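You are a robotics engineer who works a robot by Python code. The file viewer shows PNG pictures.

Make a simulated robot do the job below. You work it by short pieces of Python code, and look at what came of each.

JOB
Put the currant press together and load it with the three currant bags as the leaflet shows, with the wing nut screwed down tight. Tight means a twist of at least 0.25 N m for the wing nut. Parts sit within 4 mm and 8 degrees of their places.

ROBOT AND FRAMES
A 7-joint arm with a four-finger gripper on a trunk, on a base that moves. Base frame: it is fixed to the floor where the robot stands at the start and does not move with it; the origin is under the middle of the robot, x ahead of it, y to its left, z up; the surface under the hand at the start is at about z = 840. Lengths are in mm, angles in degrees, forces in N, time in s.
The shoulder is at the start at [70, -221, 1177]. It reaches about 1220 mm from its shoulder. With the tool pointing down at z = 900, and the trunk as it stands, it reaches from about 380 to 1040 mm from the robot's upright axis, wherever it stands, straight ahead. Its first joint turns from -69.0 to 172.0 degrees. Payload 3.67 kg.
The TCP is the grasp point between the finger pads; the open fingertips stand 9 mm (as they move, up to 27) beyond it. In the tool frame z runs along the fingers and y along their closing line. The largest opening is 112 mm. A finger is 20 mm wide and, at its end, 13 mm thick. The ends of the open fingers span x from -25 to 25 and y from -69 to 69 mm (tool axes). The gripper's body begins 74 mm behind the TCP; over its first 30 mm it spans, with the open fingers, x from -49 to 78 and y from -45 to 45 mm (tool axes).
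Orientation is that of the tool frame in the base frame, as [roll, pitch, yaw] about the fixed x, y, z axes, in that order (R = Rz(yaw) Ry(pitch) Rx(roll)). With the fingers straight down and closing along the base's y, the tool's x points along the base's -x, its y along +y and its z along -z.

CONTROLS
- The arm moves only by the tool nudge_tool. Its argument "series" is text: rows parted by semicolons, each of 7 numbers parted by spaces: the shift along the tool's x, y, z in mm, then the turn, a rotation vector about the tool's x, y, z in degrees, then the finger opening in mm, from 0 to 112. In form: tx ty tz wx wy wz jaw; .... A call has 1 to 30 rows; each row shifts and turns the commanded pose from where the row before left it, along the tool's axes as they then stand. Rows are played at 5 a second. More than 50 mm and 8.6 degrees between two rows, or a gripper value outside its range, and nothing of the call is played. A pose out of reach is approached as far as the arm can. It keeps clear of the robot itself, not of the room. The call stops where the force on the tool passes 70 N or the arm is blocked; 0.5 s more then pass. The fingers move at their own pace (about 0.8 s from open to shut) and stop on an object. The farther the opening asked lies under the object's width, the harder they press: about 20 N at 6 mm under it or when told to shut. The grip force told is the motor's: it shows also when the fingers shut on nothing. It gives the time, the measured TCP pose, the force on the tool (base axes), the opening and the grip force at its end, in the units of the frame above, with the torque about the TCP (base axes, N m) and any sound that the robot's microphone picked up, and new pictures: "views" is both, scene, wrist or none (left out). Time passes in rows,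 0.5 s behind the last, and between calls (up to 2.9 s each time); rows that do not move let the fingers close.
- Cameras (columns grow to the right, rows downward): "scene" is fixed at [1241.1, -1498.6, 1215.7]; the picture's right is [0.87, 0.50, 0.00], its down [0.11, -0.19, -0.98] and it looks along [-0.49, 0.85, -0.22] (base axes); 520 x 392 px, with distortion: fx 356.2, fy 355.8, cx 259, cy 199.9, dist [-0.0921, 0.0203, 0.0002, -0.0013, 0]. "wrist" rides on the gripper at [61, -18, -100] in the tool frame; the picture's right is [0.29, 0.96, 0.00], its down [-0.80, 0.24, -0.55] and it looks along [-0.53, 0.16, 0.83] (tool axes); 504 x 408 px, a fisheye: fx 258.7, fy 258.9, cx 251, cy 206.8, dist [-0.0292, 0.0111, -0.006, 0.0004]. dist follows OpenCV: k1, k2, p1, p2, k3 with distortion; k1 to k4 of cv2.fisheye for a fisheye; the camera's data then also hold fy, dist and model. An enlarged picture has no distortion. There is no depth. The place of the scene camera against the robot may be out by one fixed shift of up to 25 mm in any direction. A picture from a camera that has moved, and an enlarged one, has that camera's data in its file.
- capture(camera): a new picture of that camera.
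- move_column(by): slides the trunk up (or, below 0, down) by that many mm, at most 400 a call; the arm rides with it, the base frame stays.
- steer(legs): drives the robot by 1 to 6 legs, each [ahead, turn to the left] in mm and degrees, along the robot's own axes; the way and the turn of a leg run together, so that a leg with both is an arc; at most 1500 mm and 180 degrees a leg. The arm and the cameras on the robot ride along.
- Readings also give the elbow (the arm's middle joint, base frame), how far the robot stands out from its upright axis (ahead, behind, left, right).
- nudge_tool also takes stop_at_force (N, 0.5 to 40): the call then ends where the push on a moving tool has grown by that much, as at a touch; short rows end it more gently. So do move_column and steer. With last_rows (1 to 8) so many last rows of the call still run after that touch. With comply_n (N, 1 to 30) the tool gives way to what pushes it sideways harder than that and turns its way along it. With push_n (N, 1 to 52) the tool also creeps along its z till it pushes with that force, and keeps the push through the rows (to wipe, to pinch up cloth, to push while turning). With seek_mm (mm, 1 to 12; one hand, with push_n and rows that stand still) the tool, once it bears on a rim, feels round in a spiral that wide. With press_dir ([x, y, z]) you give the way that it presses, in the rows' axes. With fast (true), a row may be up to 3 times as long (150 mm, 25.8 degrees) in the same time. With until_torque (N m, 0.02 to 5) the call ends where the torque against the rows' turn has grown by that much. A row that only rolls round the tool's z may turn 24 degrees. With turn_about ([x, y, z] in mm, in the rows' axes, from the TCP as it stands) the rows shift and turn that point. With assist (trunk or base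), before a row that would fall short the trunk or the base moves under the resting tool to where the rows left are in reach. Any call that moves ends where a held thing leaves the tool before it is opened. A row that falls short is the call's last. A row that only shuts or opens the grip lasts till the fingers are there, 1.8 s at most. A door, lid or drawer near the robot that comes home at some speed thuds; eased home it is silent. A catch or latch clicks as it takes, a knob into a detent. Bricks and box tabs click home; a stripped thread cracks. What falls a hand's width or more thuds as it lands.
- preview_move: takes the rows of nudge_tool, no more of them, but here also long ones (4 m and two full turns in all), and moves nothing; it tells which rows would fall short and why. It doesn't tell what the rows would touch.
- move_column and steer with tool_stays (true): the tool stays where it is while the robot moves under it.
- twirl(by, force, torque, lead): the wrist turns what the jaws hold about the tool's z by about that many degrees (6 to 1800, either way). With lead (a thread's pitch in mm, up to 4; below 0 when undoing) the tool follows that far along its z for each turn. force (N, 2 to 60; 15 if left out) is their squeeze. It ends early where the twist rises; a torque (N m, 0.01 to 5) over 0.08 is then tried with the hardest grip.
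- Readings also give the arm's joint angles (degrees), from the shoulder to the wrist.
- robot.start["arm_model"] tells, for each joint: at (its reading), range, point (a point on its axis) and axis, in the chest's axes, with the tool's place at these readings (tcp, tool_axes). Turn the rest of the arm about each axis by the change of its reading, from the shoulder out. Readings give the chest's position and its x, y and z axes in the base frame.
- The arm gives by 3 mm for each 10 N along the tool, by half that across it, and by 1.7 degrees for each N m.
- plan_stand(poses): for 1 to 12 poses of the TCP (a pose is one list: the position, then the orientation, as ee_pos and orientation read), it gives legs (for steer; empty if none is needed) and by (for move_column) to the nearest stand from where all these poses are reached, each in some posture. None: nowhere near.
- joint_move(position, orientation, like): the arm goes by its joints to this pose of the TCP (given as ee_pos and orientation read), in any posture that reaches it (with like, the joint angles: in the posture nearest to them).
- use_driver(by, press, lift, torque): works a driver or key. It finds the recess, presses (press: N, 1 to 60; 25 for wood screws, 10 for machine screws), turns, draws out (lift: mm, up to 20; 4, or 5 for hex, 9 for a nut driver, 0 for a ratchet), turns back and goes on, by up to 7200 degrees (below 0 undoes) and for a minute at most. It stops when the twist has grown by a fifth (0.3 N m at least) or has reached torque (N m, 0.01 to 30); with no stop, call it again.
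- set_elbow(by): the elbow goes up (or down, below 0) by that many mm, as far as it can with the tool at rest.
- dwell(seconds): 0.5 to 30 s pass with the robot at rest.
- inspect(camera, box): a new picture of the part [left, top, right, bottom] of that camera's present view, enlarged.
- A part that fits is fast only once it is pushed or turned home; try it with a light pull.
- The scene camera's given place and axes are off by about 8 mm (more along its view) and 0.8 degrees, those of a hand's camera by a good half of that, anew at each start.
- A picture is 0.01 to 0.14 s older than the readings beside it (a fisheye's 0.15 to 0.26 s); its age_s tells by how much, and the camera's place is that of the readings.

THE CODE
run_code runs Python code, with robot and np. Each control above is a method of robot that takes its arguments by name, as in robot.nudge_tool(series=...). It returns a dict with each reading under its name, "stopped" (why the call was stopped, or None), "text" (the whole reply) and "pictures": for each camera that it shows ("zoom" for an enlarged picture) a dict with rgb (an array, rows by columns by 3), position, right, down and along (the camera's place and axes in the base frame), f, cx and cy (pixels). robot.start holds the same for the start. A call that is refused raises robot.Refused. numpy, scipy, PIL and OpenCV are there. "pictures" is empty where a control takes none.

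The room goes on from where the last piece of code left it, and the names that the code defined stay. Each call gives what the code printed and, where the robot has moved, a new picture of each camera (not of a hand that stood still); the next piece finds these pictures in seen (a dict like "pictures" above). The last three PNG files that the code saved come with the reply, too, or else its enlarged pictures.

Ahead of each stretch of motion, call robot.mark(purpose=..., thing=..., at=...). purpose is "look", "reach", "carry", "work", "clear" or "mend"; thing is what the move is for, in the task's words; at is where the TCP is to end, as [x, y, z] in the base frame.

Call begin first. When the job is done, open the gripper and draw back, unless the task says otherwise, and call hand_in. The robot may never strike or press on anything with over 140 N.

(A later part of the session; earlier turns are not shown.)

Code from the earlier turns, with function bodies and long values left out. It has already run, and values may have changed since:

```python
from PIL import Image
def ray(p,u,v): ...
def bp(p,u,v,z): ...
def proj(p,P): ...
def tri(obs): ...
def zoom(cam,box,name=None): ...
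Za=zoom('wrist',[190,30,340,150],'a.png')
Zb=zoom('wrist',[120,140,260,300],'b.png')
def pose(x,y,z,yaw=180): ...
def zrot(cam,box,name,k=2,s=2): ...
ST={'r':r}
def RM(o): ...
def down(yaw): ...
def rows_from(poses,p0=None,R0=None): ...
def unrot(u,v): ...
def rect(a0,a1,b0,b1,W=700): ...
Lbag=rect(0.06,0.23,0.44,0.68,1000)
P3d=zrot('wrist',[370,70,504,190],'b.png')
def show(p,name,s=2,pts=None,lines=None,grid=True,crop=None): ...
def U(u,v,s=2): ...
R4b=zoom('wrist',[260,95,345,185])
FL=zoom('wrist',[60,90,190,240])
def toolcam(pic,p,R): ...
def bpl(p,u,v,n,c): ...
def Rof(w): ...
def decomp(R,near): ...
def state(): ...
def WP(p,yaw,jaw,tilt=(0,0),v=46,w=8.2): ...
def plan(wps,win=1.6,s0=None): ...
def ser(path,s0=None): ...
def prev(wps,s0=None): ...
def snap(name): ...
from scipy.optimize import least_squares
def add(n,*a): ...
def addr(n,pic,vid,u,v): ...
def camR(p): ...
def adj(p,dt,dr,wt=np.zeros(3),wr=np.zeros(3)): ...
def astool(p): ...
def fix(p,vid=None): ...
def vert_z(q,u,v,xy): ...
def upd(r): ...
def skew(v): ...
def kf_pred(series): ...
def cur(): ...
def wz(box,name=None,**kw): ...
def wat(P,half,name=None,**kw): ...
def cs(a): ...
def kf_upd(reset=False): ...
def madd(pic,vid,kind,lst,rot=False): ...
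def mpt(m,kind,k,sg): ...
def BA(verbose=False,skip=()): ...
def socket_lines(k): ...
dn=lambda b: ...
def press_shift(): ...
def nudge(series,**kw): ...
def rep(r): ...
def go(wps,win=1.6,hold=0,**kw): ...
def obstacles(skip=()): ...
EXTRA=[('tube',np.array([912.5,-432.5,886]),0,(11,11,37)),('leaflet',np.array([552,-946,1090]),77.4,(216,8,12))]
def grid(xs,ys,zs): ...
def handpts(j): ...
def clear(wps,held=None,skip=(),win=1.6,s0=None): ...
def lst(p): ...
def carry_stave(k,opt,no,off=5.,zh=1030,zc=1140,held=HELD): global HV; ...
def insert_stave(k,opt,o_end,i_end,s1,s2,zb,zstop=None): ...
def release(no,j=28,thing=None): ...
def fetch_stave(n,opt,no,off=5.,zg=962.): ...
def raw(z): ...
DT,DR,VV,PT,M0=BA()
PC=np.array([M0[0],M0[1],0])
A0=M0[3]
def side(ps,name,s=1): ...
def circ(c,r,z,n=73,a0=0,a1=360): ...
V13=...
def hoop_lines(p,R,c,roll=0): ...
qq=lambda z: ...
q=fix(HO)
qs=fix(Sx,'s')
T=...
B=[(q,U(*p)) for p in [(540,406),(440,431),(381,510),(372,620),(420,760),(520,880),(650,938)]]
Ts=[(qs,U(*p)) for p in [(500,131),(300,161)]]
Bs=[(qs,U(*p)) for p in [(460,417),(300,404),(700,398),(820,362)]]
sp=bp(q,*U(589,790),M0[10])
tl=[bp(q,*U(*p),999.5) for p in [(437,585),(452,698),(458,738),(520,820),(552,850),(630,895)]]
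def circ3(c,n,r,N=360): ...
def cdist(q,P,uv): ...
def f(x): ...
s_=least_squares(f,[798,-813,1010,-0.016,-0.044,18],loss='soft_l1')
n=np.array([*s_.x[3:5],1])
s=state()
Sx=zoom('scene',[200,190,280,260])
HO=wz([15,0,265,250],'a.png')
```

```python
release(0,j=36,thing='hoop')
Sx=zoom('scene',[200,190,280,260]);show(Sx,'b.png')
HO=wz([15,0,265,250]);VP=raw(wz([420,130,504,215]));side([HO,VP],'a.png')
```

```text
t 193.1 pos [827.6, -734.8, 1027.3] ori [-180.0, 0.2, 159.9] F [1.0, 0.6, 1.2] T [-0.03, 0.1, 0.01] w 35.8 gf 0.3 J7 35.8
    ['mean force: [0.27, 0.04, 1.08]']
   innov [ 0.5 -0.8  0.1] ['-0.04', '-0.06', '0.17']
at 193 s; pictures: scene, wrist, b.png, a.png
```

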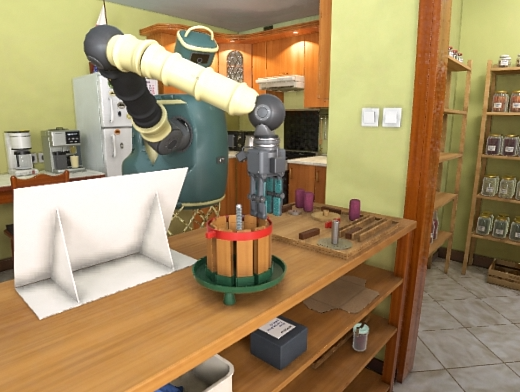

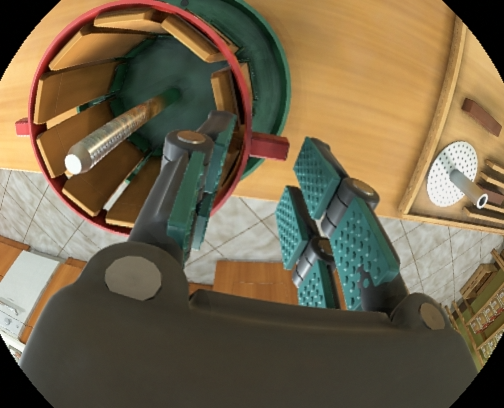

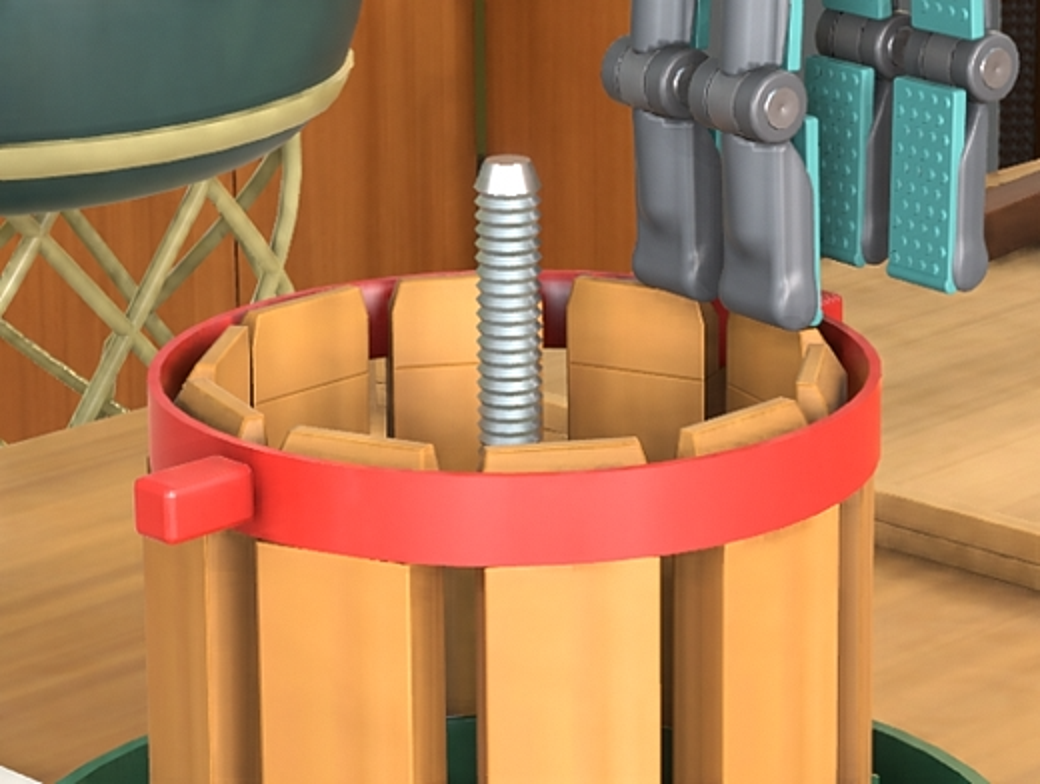

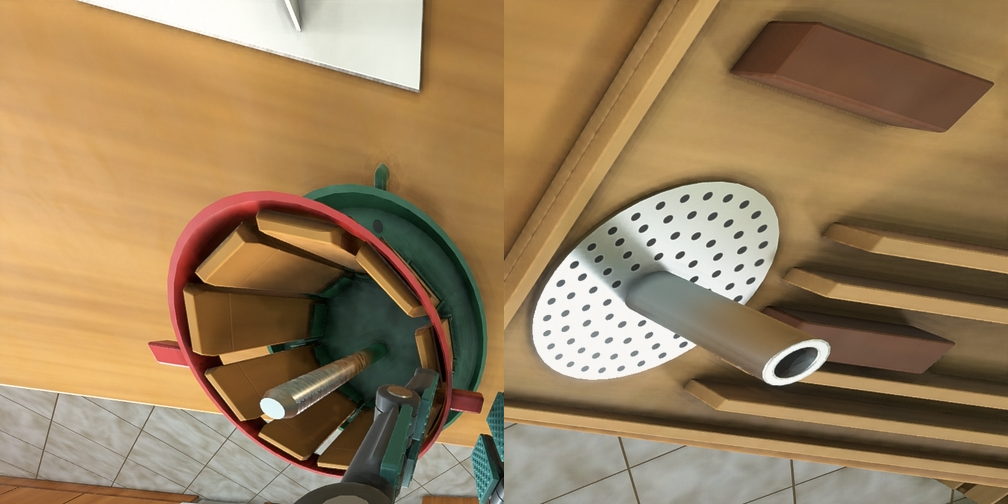

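```python
print(tri([(fix(VP),292,362),(fix(FL,4),*U(767,118)),(fix(P3d,3),*unrot(681,92))]))
TB=tri([(fix(VP),292,362),(fix(FL,4),*U(767,118)),(fix(P3d,3),*unrot(681,92))])[0]
EXTRA=[b for b in EXTRA if b[0]!='tube']+[('lug',PC+[0,0,989],A0-90,(97,6,6))]
s=state()
robot.mark(purpose='reach',thing='drain plate',at=lst([TB[0],TB[1],936]))
w=[WP([s[0],s[1],1048],s[3],36,v=20),WP([s[0]+15,s[1]+70,1055],s[3],36),WP([TB[0],TB[1]-15,990],s[3],36),WP([TB[0],TB[1],965],s[3],36,v=25)]
clear(w);r=go(w)
DP=wat(TB-[0,0,25],95,'a.png',lines=[circ(TB,10.5,TB[2]),circ(TB,55,853)])
VD=raw(wz([330,100,470,240]));VC=raw(wz([250,0,440,110]))
```

```text
(array([ 913.2, -434.5,  921.3]), [0.5205808483007736, 0.738427921080416, 0.3395837822437626])
   rows 11 clear {'k6': np.float64(9.1), 'k7': np.float64(2.7), 'k8': np.float64(2.7), 'k9': np.float64(24.5), 'lug': np.float64(7.7)}
t 195.8 pos [912.2, -434.6, 962.9] ori [-180.0, 0.2, 159.9] F [-0.4, 0.3, 0.1] T [0.01, 0.02, 0.0] w 35.6 gf 0.1 J7 55.1
   innov [-0.8 -0.3 -1.6] ['-0.01', '-0.11', '0.20']
at 196 s; pictures: scene, wrist, a.png
```

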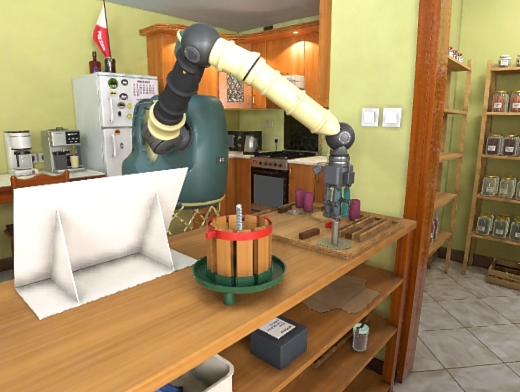

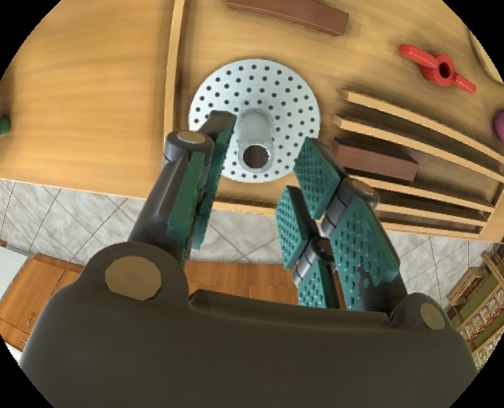

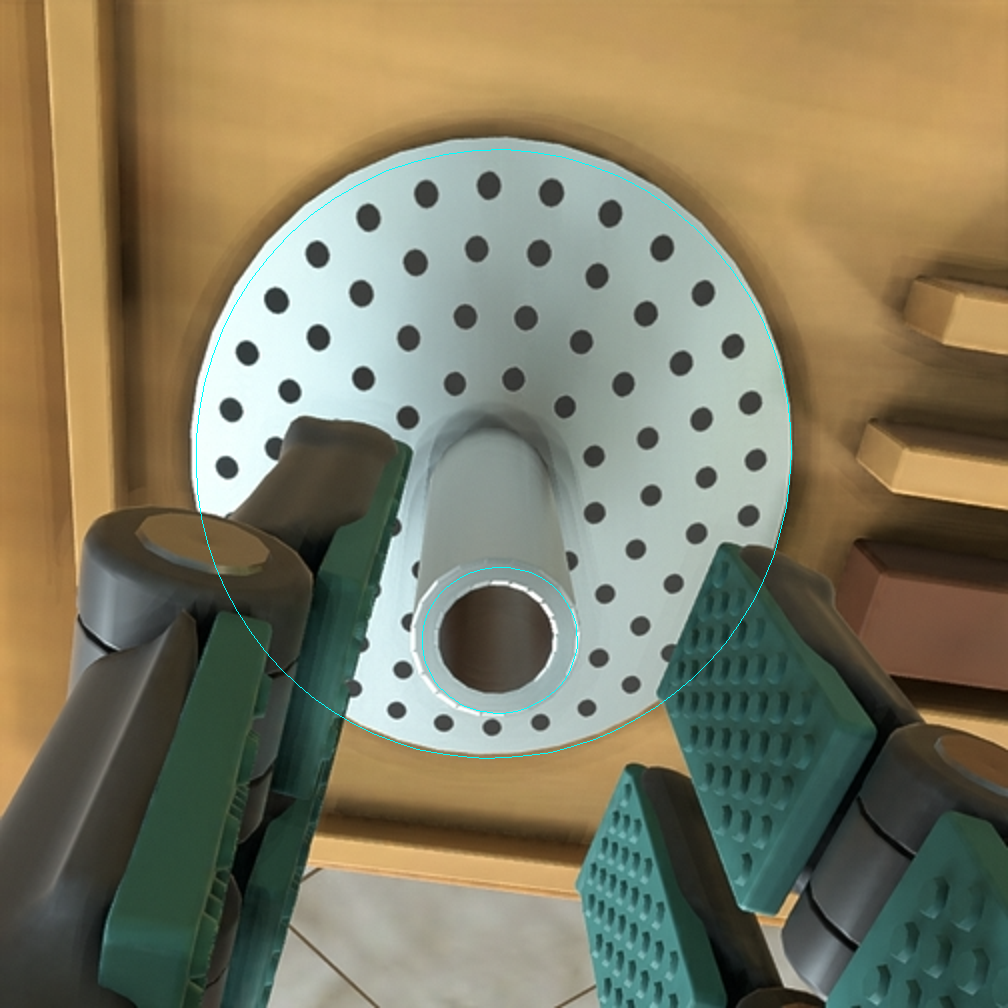

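```python
q=fix(DP);TB2=bp(q,*U(497,637),922.3);print(TB2,[np.linalg.norm(bp(q,*U(*p),922.3)-TB2) for p in [(413,637),(580,637),(439,637),(555,637)]])
P=np.array([bp(q,*U(*p),853) for p in [(500,136),(191,440),(792,440),(490,755),(280,225),(710,225),(620,725)]])
s_=least_squares(lambda x:np.hypot(*(P[:,:2]-x[:2]).T)-x[2],[913,-434,55]);print(s_.x)
g=np.array([*(TB2[:2]+s_.x[:2])/2,922.3-11+25.8]);s=state()
r=go([WP(g,s[3],32,v=12)],win=1.0)
e=g-ST['pm'];e=0.7*e+0.3*(g-state()[:3]);print(e);assert np.linalg.norm(e)<4
s=state();r=go([WP(s[:3]+e,s[3],22,v=5),WP(s[:3]+e,s[3],0)],win=0.5,hold=2);assert 14<r['grip_width']<24
zb=ST['pm'][2]-850;print('zb',zb)
held=np.vstack([circ([0,0],56,zb,37),circ([0,0],30,zb,19)]);s=state()
h=PC+[0,0,1040.6+12+zb]
robot.mark(purpose='carry',thing='drain plate',at=lst([PC[0],PC[1],968]))
w=[WP(s[:3]+[0,0,25],s[3],0,v=14),WP([s[0]-10,s[1]-40,1090],s[3],0,v=38),WP([PC[0]+35,PC[1]+120,h[2]+14],s[3],0,v=38),WP([PC[0],PC[1],h[2]+8],s[3],0,v=30),WP(h,s[3],0,v=10)]
assert clear(w,held=held,win=2.2)>8
r=go(w,win=2.2)
DP2=wat(ST['pm']-[0,0,55],110,'a.png')
Sx=zoom('scene',[200,160,280,230]);show(Sx,'b.png')
```

```text
[ 911.9 -434.8  922.3] [np.float64(11.264633027110827), np.float64(11.128350128961548), np.float64(7.777723675027293), np.float64(7.776665464428658)]
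[ 911.8 -434.7   55.5]
t 196.7 pos [913.0, -434.3, 936.6] ori [179.9, 0.2, 159.9] F [1.1, 0.1, -0.2] T [0.02, -0.01, -0.01] w 31.8 gf 0.1 J7 55.7
   innov [ 0.9  0.3 -0.5] ['0.08', '-0.09', '0.15']
[-0.8 -0.3  0.4]
t 198.1 pos [911.2, -434.6, 936.1] ori [179.9, 0.0, 159.8] F [-0.5, 0.0, -0.1] T [0.01, 0.02, 0.0] w 19.1 gf 20.1 J7 55.7
    ['mean force: [-0.21, 0.53, 0.14]']
   innov [-0.5 -0.7 -1.3] ['0.11', '-0.05', '0.03']
zb 85.9824654943584
   rows 19 clear {'spindle': np.float64(19.8)}
t 202.9 pos [798.2, -812.3, 1138.4] ori [179.9, 0.0, 159.8] F [0.5, -0.6, -3.5] T [-0.01, 0.01, -0.02] w 19.1 gf 20.3 J7 28.6
   innov [0.1 1.7 0.2] ['0.14', '-0.02', '0.16']
at 203 s; pictures: scene, wrist, a.png, b.png
```

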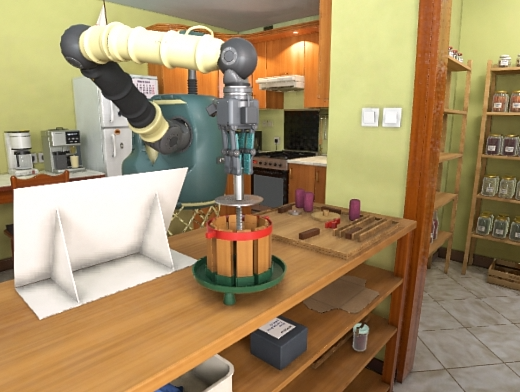

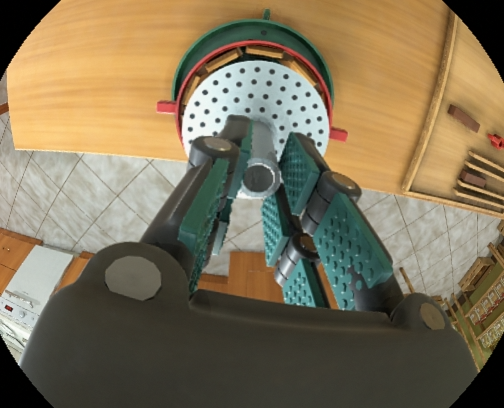

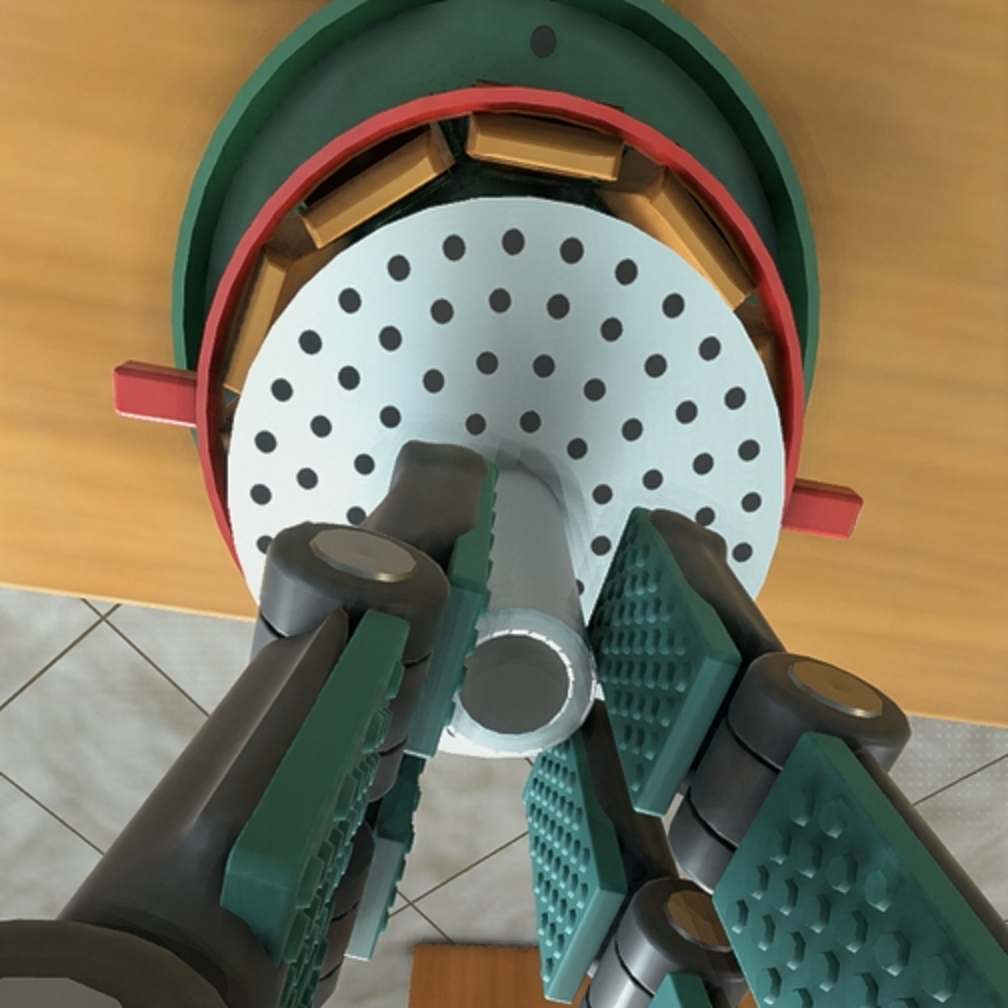

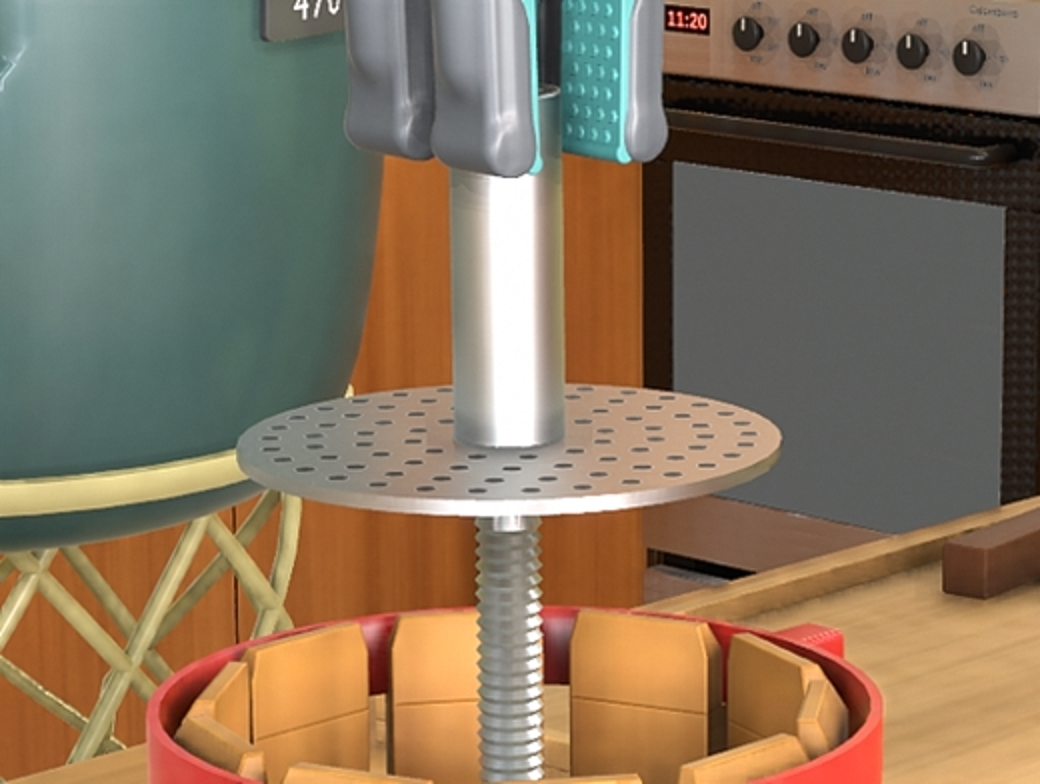

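```python
def fitc(P,r=None):
    P=np.array(P);f=(lambda x:np.hypot(*(P[:,:2]-x[:2]).T)-x[2]) if r is None else (lambda x:np.append(np.hypot(*(P[:,:2]-x[:2]).T)-r,x[2]-r))
    s=least_squares(f,[*P[:,:2].mean(0),np.ptp(P[:,0])/2]);return s.x,float(np.abs(s.fun).max())
qt=adj(astool(DP2),DT,DR)
c,e=fitc([bp(qt,*U(*p),zb-3) for p in [(520,196),(229,480),(784,480),(500,757),(310,275),(700,262),(250,620),(762,600)]]);print('disc in tool',c,e)
q=fix(DP2);l1=bp(q,*U(114,392),994);l2=bp(q,*U(857,520),994);d=l2-l1;print('lug azimuth',np.degrees(np.arctan2(d[1],d[0])),(l1+l2)/2,'want',A0-90,PC)
print('drain hole',bp(q,*U(543,41),875)-PC,94.2*cs(A0))
b=ST['Rm']@np.array([c[0],c[1],zb])+0.6*ST['pm']+0.4*cur()[0];e=(PC-b)*[1,1,0];print('shift',e)
s=state();t=s[:3]+e
r=go([WP([t[0],t[1],s[2]-6],s[3],0,v=4),WP([t[0],t[1],1105],s[3],0,v=4)],win=0.6,stop_at_force=7)
```

```text
disc in tool [ 0.4 -0.1 55.6] 1.914707166751505
lug azimuth 76.94155312879714 [ 799.9 -812.2  994. ] want 77.67639976247003 [ 797.6 -813.2    0. ]
drain hole [-91.8  21.  875. ] [-92.   20.1   0. ]
shift [ 0.3 -1.7 -0. ]
t 205.2 pos [797.1, -814.5, 1105.2] ori [179.9, 0.0, 159.8] F [0.0, 0.1, -2.7] T [-0.02, 0.0, 0.03] w 19.1 gf 19.9 J7 29.0
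   innov [-0.7 -1.2  0.6] ['0.16', '-0.03', '0.09']
at 205 s; pictures: scene, wrist
```

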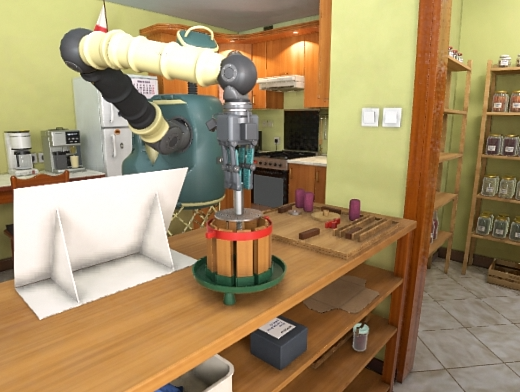

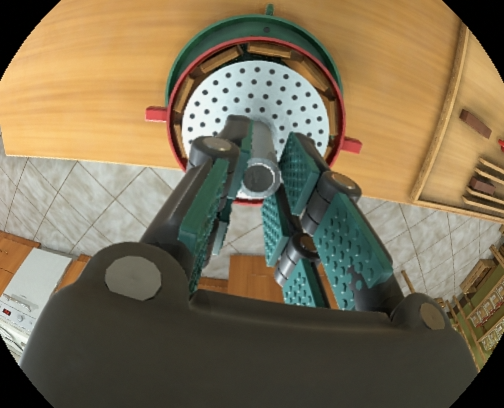

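```python
s=state()
r=go([WP([s[0]+0.2,s[1]+0.4,985],s[3],0,v=12),WP([s[0]+0.2,s[1]+0.4,959],s[3],0,v=3)],win=0.6,stop_at_force=6)
print('disc bottom z',ST['pm'][2]-zb)
DP3=wat(ST['pm']-[0,0,30],120,'a.png')
Sx=zoom('scene',[195,170,290,260]);show(Sx,'b.png')
```

```text
t 212.1 pos [797.2, -813.3, 968.4] ori [179.9, 0.0, 159.8] F [0.5, -0.3, -3.3] T [0.02, -0.01, -0.03] w 19.1 gf 20.1 J7 31.2
    ["stopped in row 18: the force on the tool changed by as much as was asked; the commanded pose now lies on the row's line, as far along as the tool got"]
   innov [-0.6 -0.1  7.1] ['0.12', '-0.08', '0.10']
disc bottom z 882.2829016428392
at 212 s; pictures: scene, wrist, a.png, b.png
```

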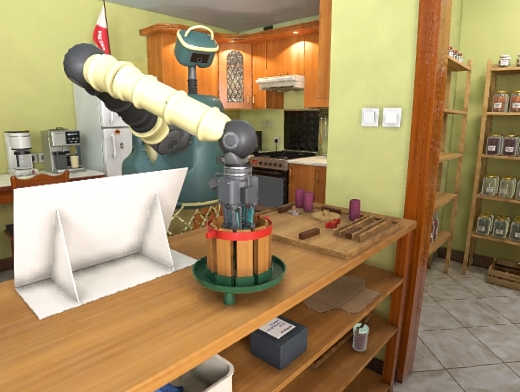

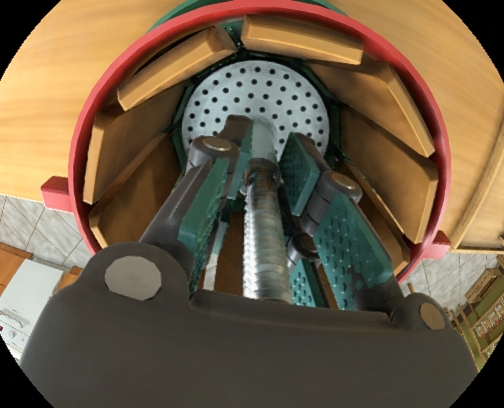

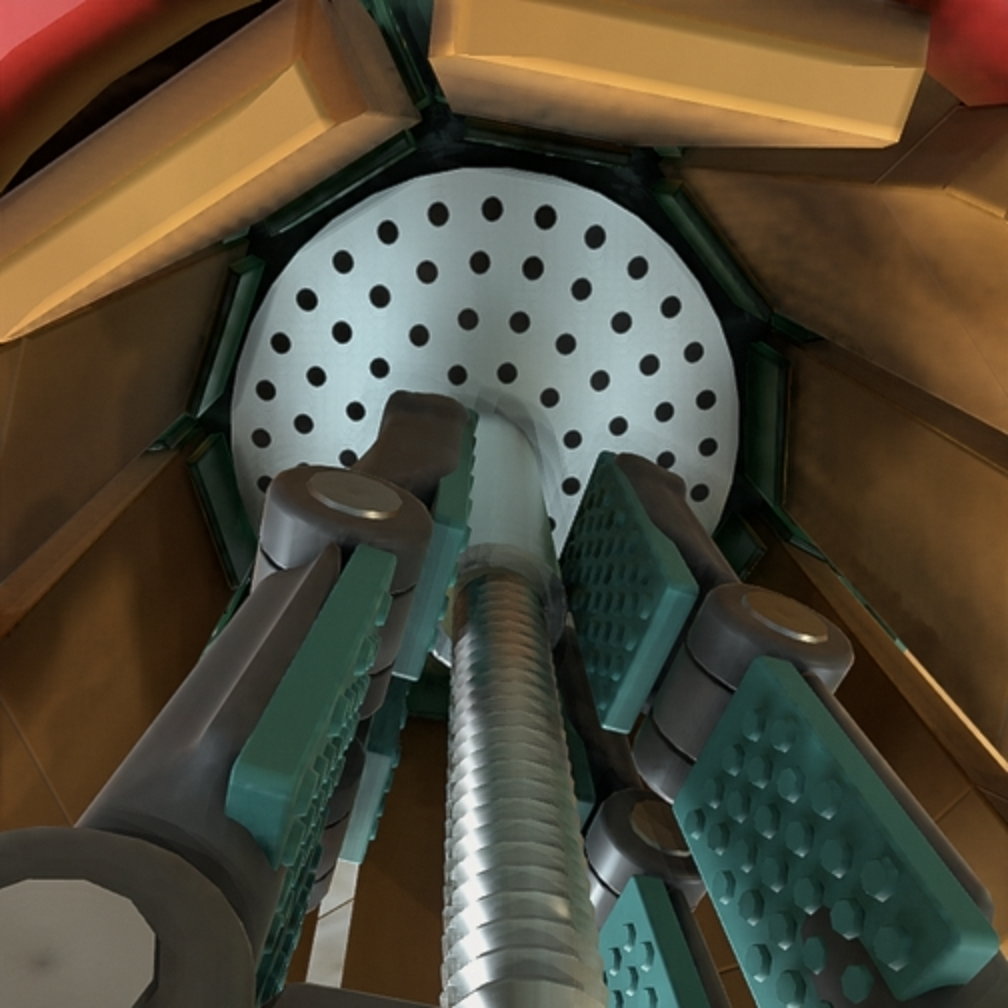

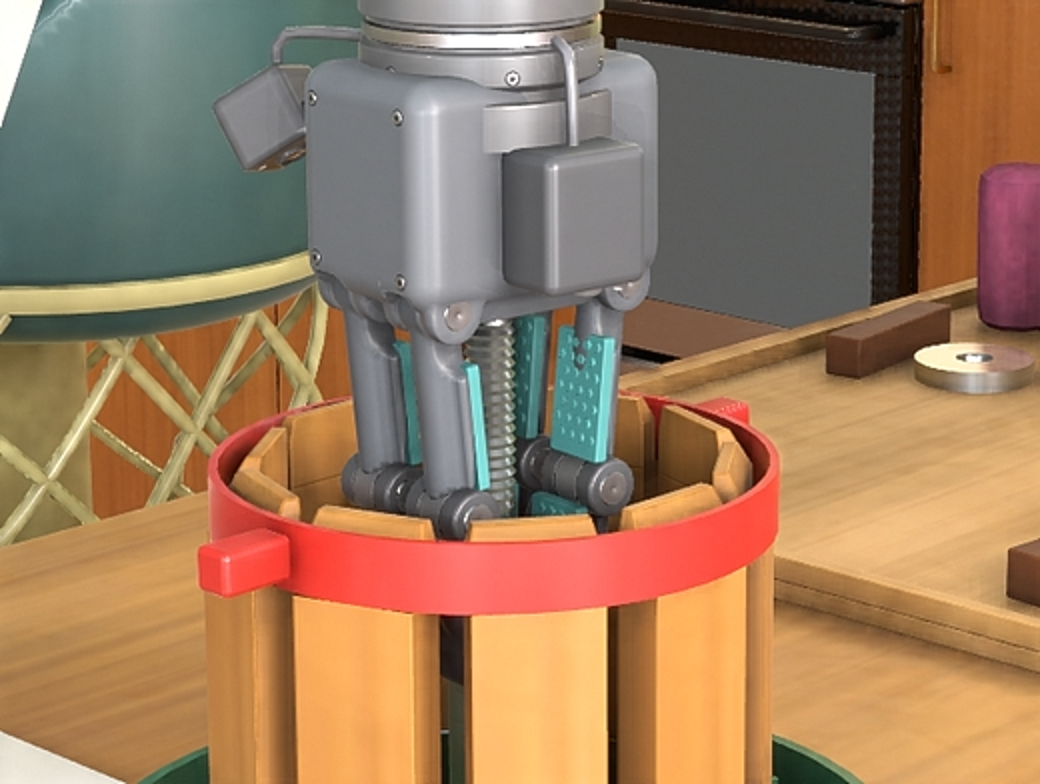

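```python
SG=Sx;PG=(ST['pm'].copy(),ST['Rm'].copy())
release(0,j=27,thing='drain plate')
DP4=wat(ST['pm']-[0,0,60],85);q=fix(DP4)
SB=zoom('scene',[288,182,322,216]);SB2=zoom('scene',[340,192,370,226])
side([DP4,SB],'a.png');side([V13['bags'],SB2],'c.png')
Image.fromarray(Lbag[60:860,100:900]).resize((1200,1200),Image.BICUBIC).save('b.png')
```

```text
t 212.9 pos [797.2, -813.3, 968.6] ori [179.8, 0.0, 159.8] F [0.4, 0.5, -0.2] T [0.0, -0.01, 0.02] w 26.6 gf 0.0 J7 31.2
    ['mean force: [0.0, -0.12, -0.95]']
   innov [-0.2 -0.1  0.2] ['0.18', '-0.10', '0.09']
at 213 s; pictures: scene, wrist, a.png, c.png, b.png
```

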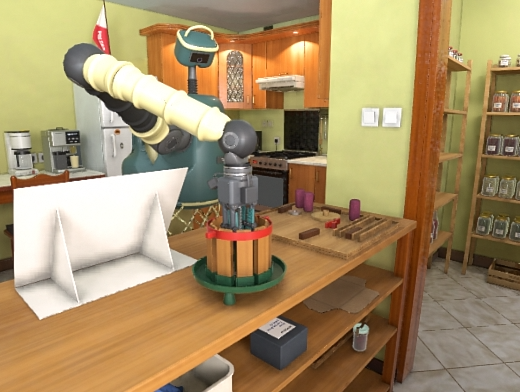

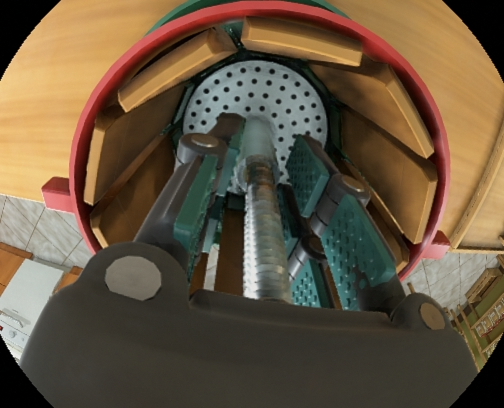

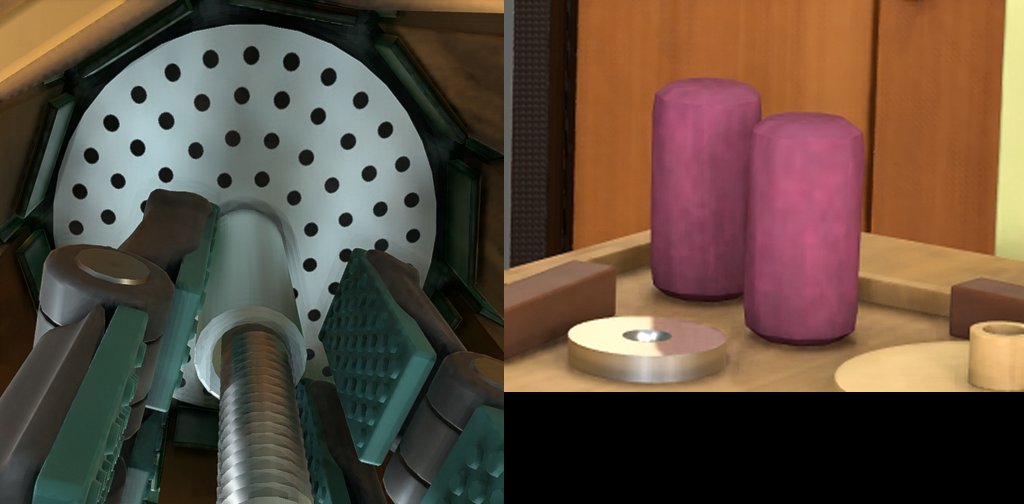

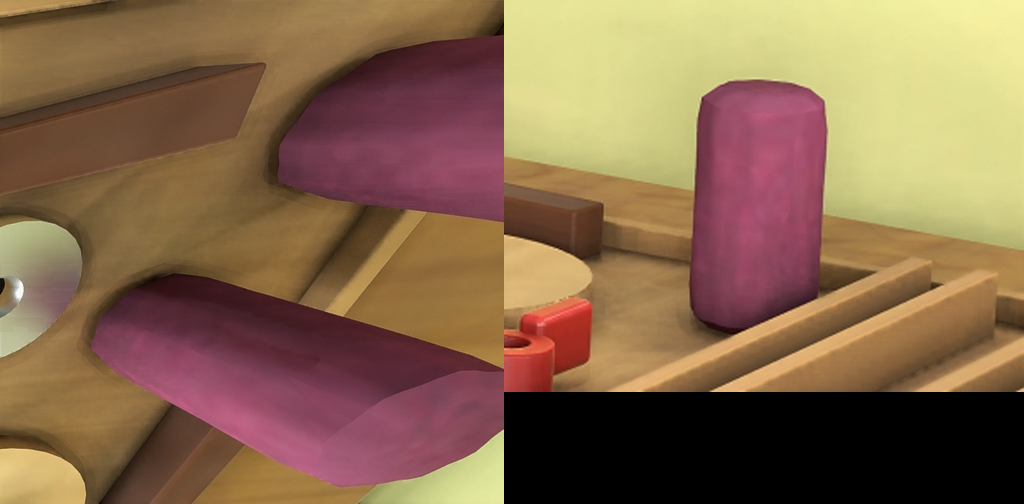

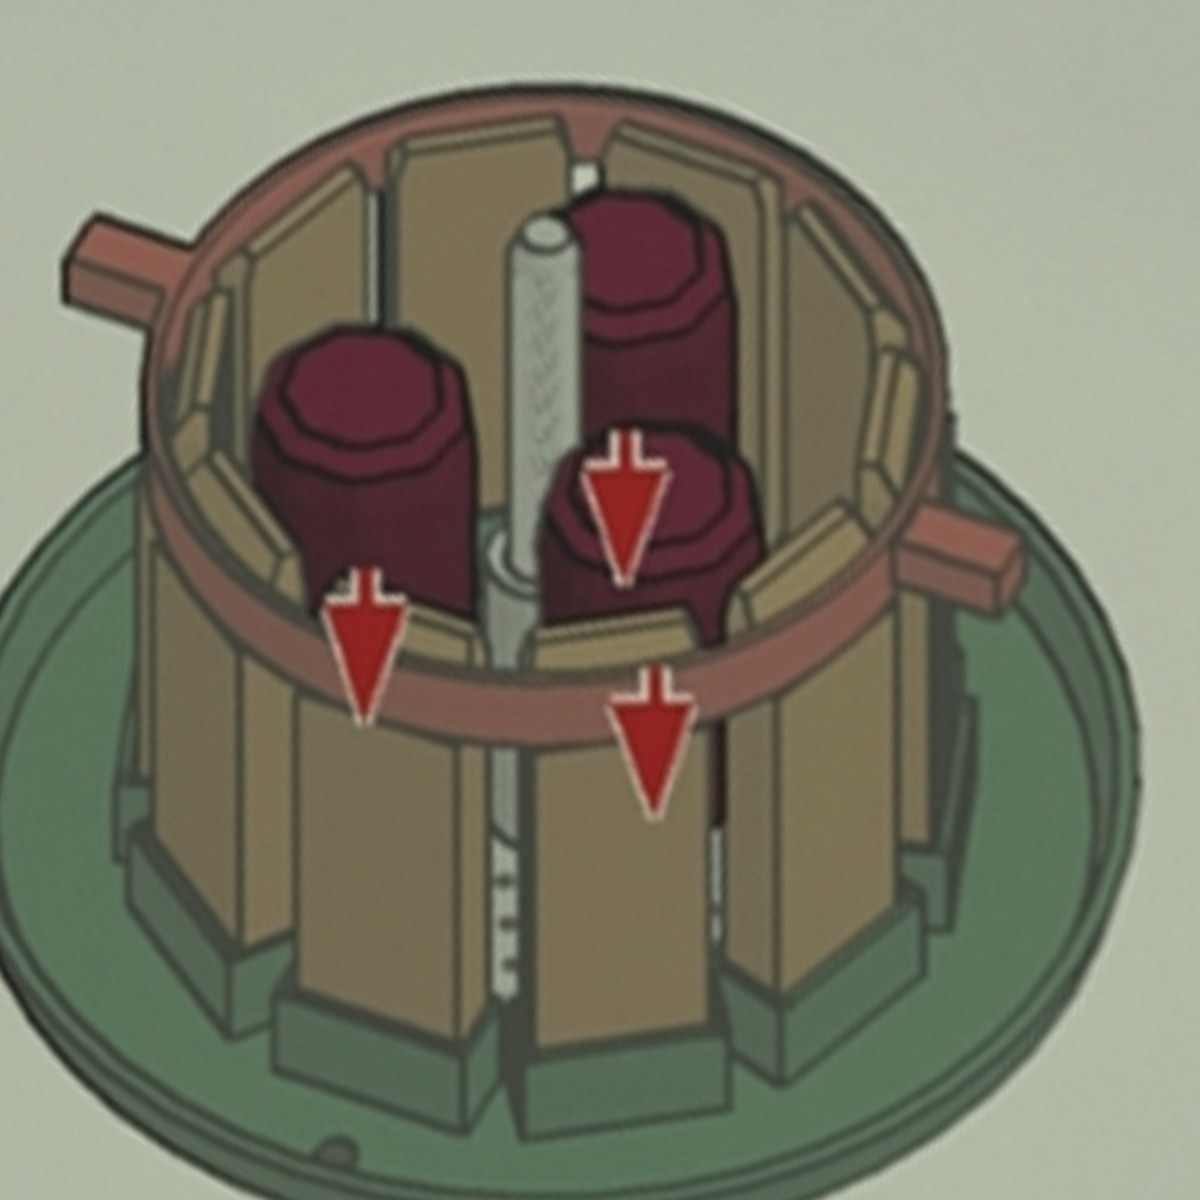

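```python
def pf(r,t,k,z): return np.array([*(r*cs(36*k)+t*cs(36*k+90))[:2],z])
X=np.array([[0,0,1040.6],[0,-97,994],[0,97,994],[94.2,0,875],pf(79.5,-19.5,0,875),pf(79.5,19.5,0,875),pf(79.5,-19.5,1,875),pf(79.5,19.5,1,875),pf(79.5,-19.5,2,875),[0,0,997]])
uv=np.array([(545,234),(80,238),(1012,553),(337,1155),(273,1068),(468,1135),(523,1140),(729,1108),(780,1087),(545,385)],float)
A=np.c_[X-[0,0,900],np.ones(len(X))];Mf=np.linalg.lstsq(A,uv,rcond=None)[0];print(Mf,np.round(A@Mf-uv,0).T)
bu=np.array([(363,386),(626,249),(650,480)],float)
z=np.linalg.lstsq(Mf[2:3].T,bu.mean(0)-Mf[3],rcond=None)[0][0];print('drawn top z',z+900,bu.mean(0)-Mf[3]-z*Mf[2])
for b in bu:
    xy=np.linalg.solve(Mf[:2].T,b-Mf[3]-z*Mf[2]);print(xy,np.hypot(*xy),np.degrees(np.arctan2(xy[1],xy[0])))
print('bag width',(474-254)/np.hypot(*Mf[:2,0]))
# real bags
qa=fix(Za,0);qs=fix(SB,'s');qs2=fix(SB2,'s')
B1=tri([(qa,*U(780,607)),(qs,706-504,87)]);B2=tri([(qa,*U(535,793)),(qs,808-504,123)]);B3=tri([(fix(R4b,4),*U(876,290)),(fix(Zb,0),*U(680,533)),(qs2,763-504,90)]);print(B1,B2,B3)
for qq,B,wpx,bot in [(qs,B1[0],108,300),(qs,B2[0],116,345),(qs2,B3[0],131,None)]:
    d=(B-qq['position'])@qq['along'];print('dia',wpx*d/qq['f'])
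qg=fix(SG,'s');p_,R_=PG
for uv_,xx in [((611,489),-26),((473,517),-26),((455,318),-26),((628,290),-26)]:
    P=bpl(qg,*U(*uv_),R_[:,0],R_[:,0]@p_+xx);print(R_.T@(P-p_))
print('knuckle r',30*((p_-qg['position'])@qg['along'])/qg['f']/2)
print('tube top now',bp(fix(DP4),252,358,948),bp(fix(DP4),252,358,946))
```

```text
[[ -2.2   3.6]
 [  4.8   1.6]
 [  0.   -3.5]
 [542.2 728.2]] [[ 1. -1. -1.  0.  2. -5.  3. -2.  2.  0.]
 [-2. -0.  2.  0.  2. -1. -1.  1. -2.  1.]]
drawn top z 1001.0251256557758 [1.1 0. ]
[ 17.6 -30. ] 34.76218333105871 -59.56128375436201
[-34.7   1.2] 34.67370733771924 178.06217265421677
[16.8 29.4] 33.84117959262949 60.267242601863536
bag width 41.73177057889425
(array([620.4, -42.2, 931.1]), [0.21244248217917744, 0.21244248217901626]) (array([678.6, -83.1, 929.8]), [0.6884427666831917, 0.6884427666833085]) (array([ 890.1, -129.4,  929.7]), [1.4890040132961884, 1.0176571505152727, 1.8194355141249314])
dia 41.83288144994902
dia 43.15438222688942
dia 44.41958771424396
[-26.   21.7 -22. ]
[-26.  -24.  -23.4]
[-26.  -28.8 -76.8]
[-26.   27.7 -75.5]
knuckle r 8.09991964748007
tube top now [ 798.3 -813.2  948. ] [ 799.3 -813.2  946. ]
at 213 s; pictures: none, as the robot has not moved
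```

```python
BAG={1:B3[0].copy(),2:B1[0].copy(),3:B2[0].copy()}
def handpts(j):
    tip=np.interp(j,[0,14,44,80,112],[26,26,25.3,19,9]);h=j/2
    xs=[-24.8,-15,-5.2,5.2,15,24.8]
    return np.vstack([grid(xs,[-h-13,-h-6,-h,h,h+6,h+13],[tip,tip-15,tip-30]),grid([-26,-15,-4,4,15,26],[-h-21.4,-h-5,h+5,h+21.4],[tip-48]),grid([-26,26],[-h-13,h+13],[tip-40]),grid(np.linspace(-49,78,10),np.linspace(-45,45,8),[-74])])
EXTRA=[b for b in EXTRA if b[0]!='lug']+[('lugA',PC+87*cs(A0-90)+[0,0,989],A0-90,(11,6,6)),('lugB',PC+87*cs(A0+90)+[0,0,989],A0-90,(11,6,6))]
yaw=A0;g=BAG[1]+18*cs(yaw);s=state()
robot.mark(purpose='reach',thing='currant bag 1',at=lst([g[0],g[1],942]))
w=[WP([s[0],s[1],1000],s[3],27,v=18),WP([s[0],s[1],1105],s[3],30,v=38),WP([g[0]-10,g[1]-60,1030],yaw,58),WP([g[0],g[1],972],yaw,58,v=36)]
clear(w);r=go(w)
BZ=wat(BAG[1]-[0,0,25],70,'a.png',lines=[circ(BAG[1],21.5,925),circ(BAG[1],21.5,855)])
V16=dict(nut=raw(wat([850,-264,865],50)),plate=raw(wat([783,-154,865],80)))
```

```text
rows 22 clear {'k1': np.float64(19.1), 'k2': np.float64(22.9), 'k3': np.float64(19.0), 'k4': np.float64(22.9), 'k6': np.float64(20.2), 'k7': np.float64(24.7), 'k8': np.float64(20.6), 'k9': np.float64(23.7), 'spindle': np.float64(2.8)}
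t 218.5 pos [873.3, -126.5, 972.6] ori [-180.0, 0.1, 167.8] F [-0.5, 0.1, -0.1] T [0.03, 0.02, 0.01] w 58.1 gf 0.0 J7 67.2
   innov [ 0.6 -1.   0.1] ['0.02', '-0.13', '0.09']
at 219 s; pictures: scene, wrist, a.png
```

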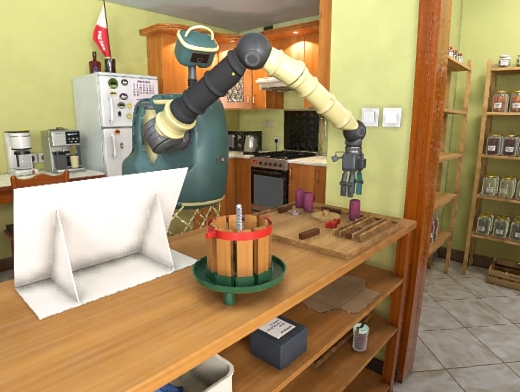

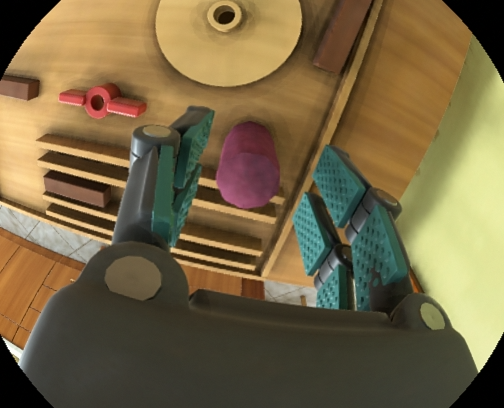

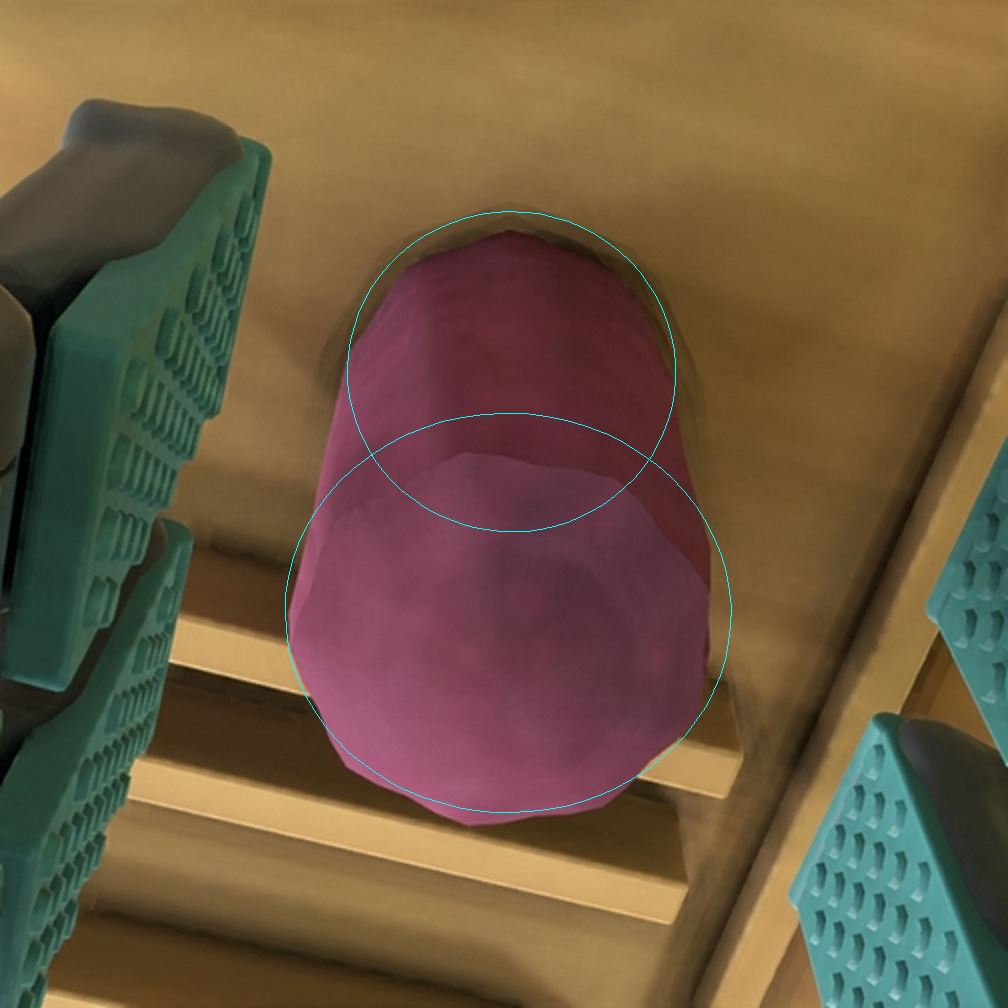

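```python
q=fix(BZ)
for z in (924,928): print(z,fitc([bp(q,*U(*p),z) for p in [(465,452),(615,477),(710,600),(605,805),(470,826),(345,765),(288,625),(335,520)]]))
print(fitc([bp(q,*U(*p),856) for p in [(510,230),(410,266),(610,268),(350,350),(668,360)]]))
c,_=fitc([bp(q,*U(*p),925) for p in [(465,452),(615,477),(710,600),(605,805),(470,826),(345,765),(288,625),(335,520)]])
BAG[1][:2]=c[:2];g=BAG[1]+18*cs(yaw);g[2]=941
r=go([WP([g[0],g[1],958],yaw,56,v=12),WP(g,yaw,54,v=12)],win=1.0)
e=g-ST['pm'];e=0.7*e+0.3*(g-state()[:3]);print(e);assert np.linalg.norm(e)<4
s=state();r=go([WP(s[:3]+e,s[3],44,v=5),WP(s[:3]+e,s[3],35)],win=0.5,hold=2)
BZ2=wat(BAG[1]-[0,0,25],75);Sx=zoom('scene',[335,180,375,226]);side([BZ2,Sx],'a.png')
```

```text
924 (array([ 893.3, -129.8,   20.9]), 0.1046840527401045)
928 (array([ 891.1, -129.9,   20.4]), 0.10182296137400826)
(array([ 892.1, -129.7,   21.4]), 0.2407165698627658)
t 219.7 pos [874.7, -126.4, 938.6] ori [-180.0, 0.0, 167.8] F [0.2, -0.2, -0.3] T [-0.01, 0.02, 0.0] w 54.6 gf 0.0 J7 67.7
   innov [-0.7 -0.4 -1.9] ['0.02', '0.03', '0.12']
[0.6 0.4 1.6]
t 221.0 pos [875.8, -125.7, 940.8] ori [-179.9, 0.0, 167.8] F [-0.3, 0.2, -0.4] T [0.02, 0.01, 0.02] w 41.8 gf 19.5 J7 67.6
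    ['mean force: [-0.05, -0.17, 0.3]']
   innov [ 0.3 -0.1 -0.6] ['-0.06', '0.05', '0.10']
at 221 s; pictures: scene, wrist, a.png
```

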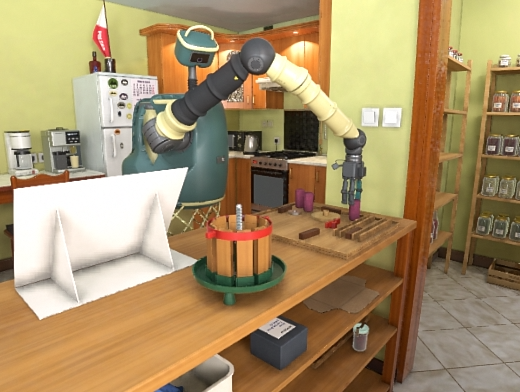

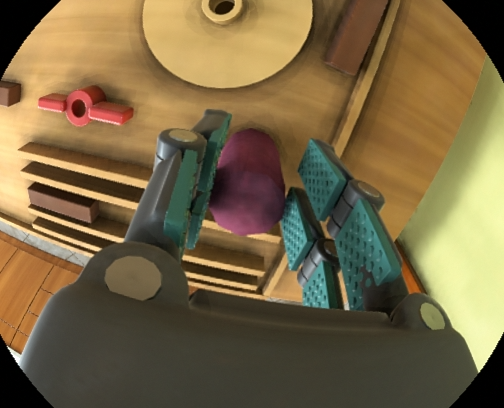

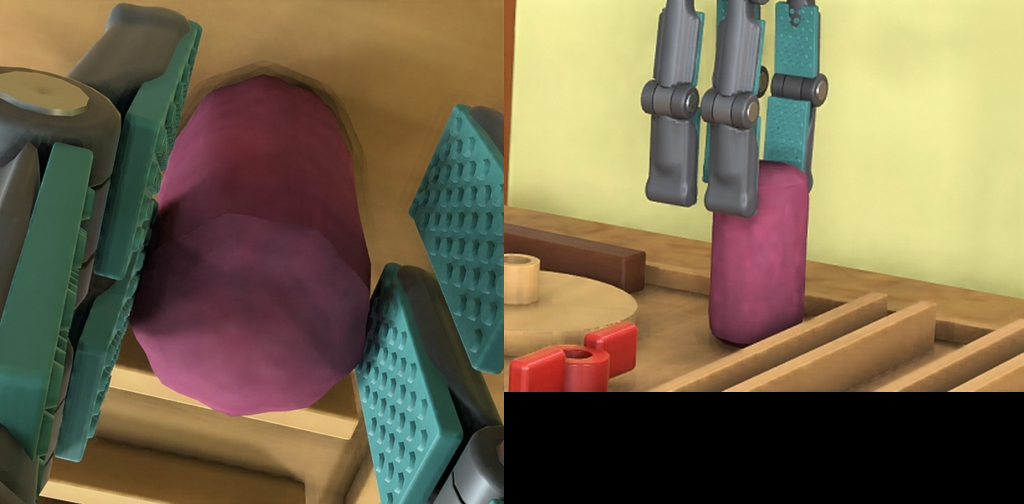

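```python
def bagpts(bx,zb): return np.vstack([circ([bx,0],21.2,z,21) for z in (zb-5,zb-25,zb-50,zb-70)]+[circ([bx,0],16,zb,13)])
def carry_bag(i,az,yaw,bx,zb,jaw=35):
    s=state();T=PC+34.5*cs(az);h=T-bx*cs(yaw);h[2]=1008+zb;o=cs(az)
    robot.mark(purpose='carry',thing='currant bag %d'%i,at=lst([h[0],h[1],879+zb if i==1 else 985]))
    w=[WP(s[:3]+[0,0,30],s[3],jaw,v=16),WP([s[0]*0.9+h[0]*0.1,s[1]*0.85+h[1]*0.15,1085],s[3]*0.8+yaw*0.2,jaw,v=42),WP([h[0]+o[0]*8,h[1]+o[1]*8+70,1060+zb],s[3]*0.1+yaw*0.9,jaw,v=42),WP([h[0]+o[0]*3,h[1]+o[1]*3,1052+zb],yaw,jaw,v=30),WP(h+o*1.0,yaw,jaw,v=18)]
    assert clear(w,held=bagpts(bx,zb),win=2)>4
    r=go(w,win=2);assert r['grip_width']>36
    p,R=cur();global BZ
    BZ=wat(p+R@[bx*0.6,0,zb*0.75],85,'a.png',lines=[np.array(circ([bx,0],21.2,zb-5))@R.T+p,circ(PC,7,1034),circ(T,21.2,884)])
    Sx=zoom('scene',[205,165,275,240]);show(fix(Sx,'s'),'b.png',s=1,lines=[np.array(circ([bx,0],21.2,zb-5))@R.T+p])
bt=ST['Rm'].T@(np.array([892.4,-129.8,850])-ST['pm']);print(bt);bx,zb=bt[0],bt[2]
carry_bag(1,A0+180,A0,bx,zb)
```

```text
[-17.2  -0.2  91.1]
   rows 25 clear {'k4': np.float64(18.6), 'k5': np.float64(13.7), 'k6': np.float64(18.6), 'spindle': np.float64(7.0)}
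t 226.9 pos [815.2, -817.3, 1098.2] ori [180.0, 0.0, 167.8] F [2.0, 0.3, -1.5] T [0.01, -0.02, 0.0] w 41.8 gf 19.2 J7 21.4
   innov [-0.5 -0.4 -0.6] ['0.02', '0.10', '0.14']
at 227 s; pictures: scene, wrist, a.png, b.png
```

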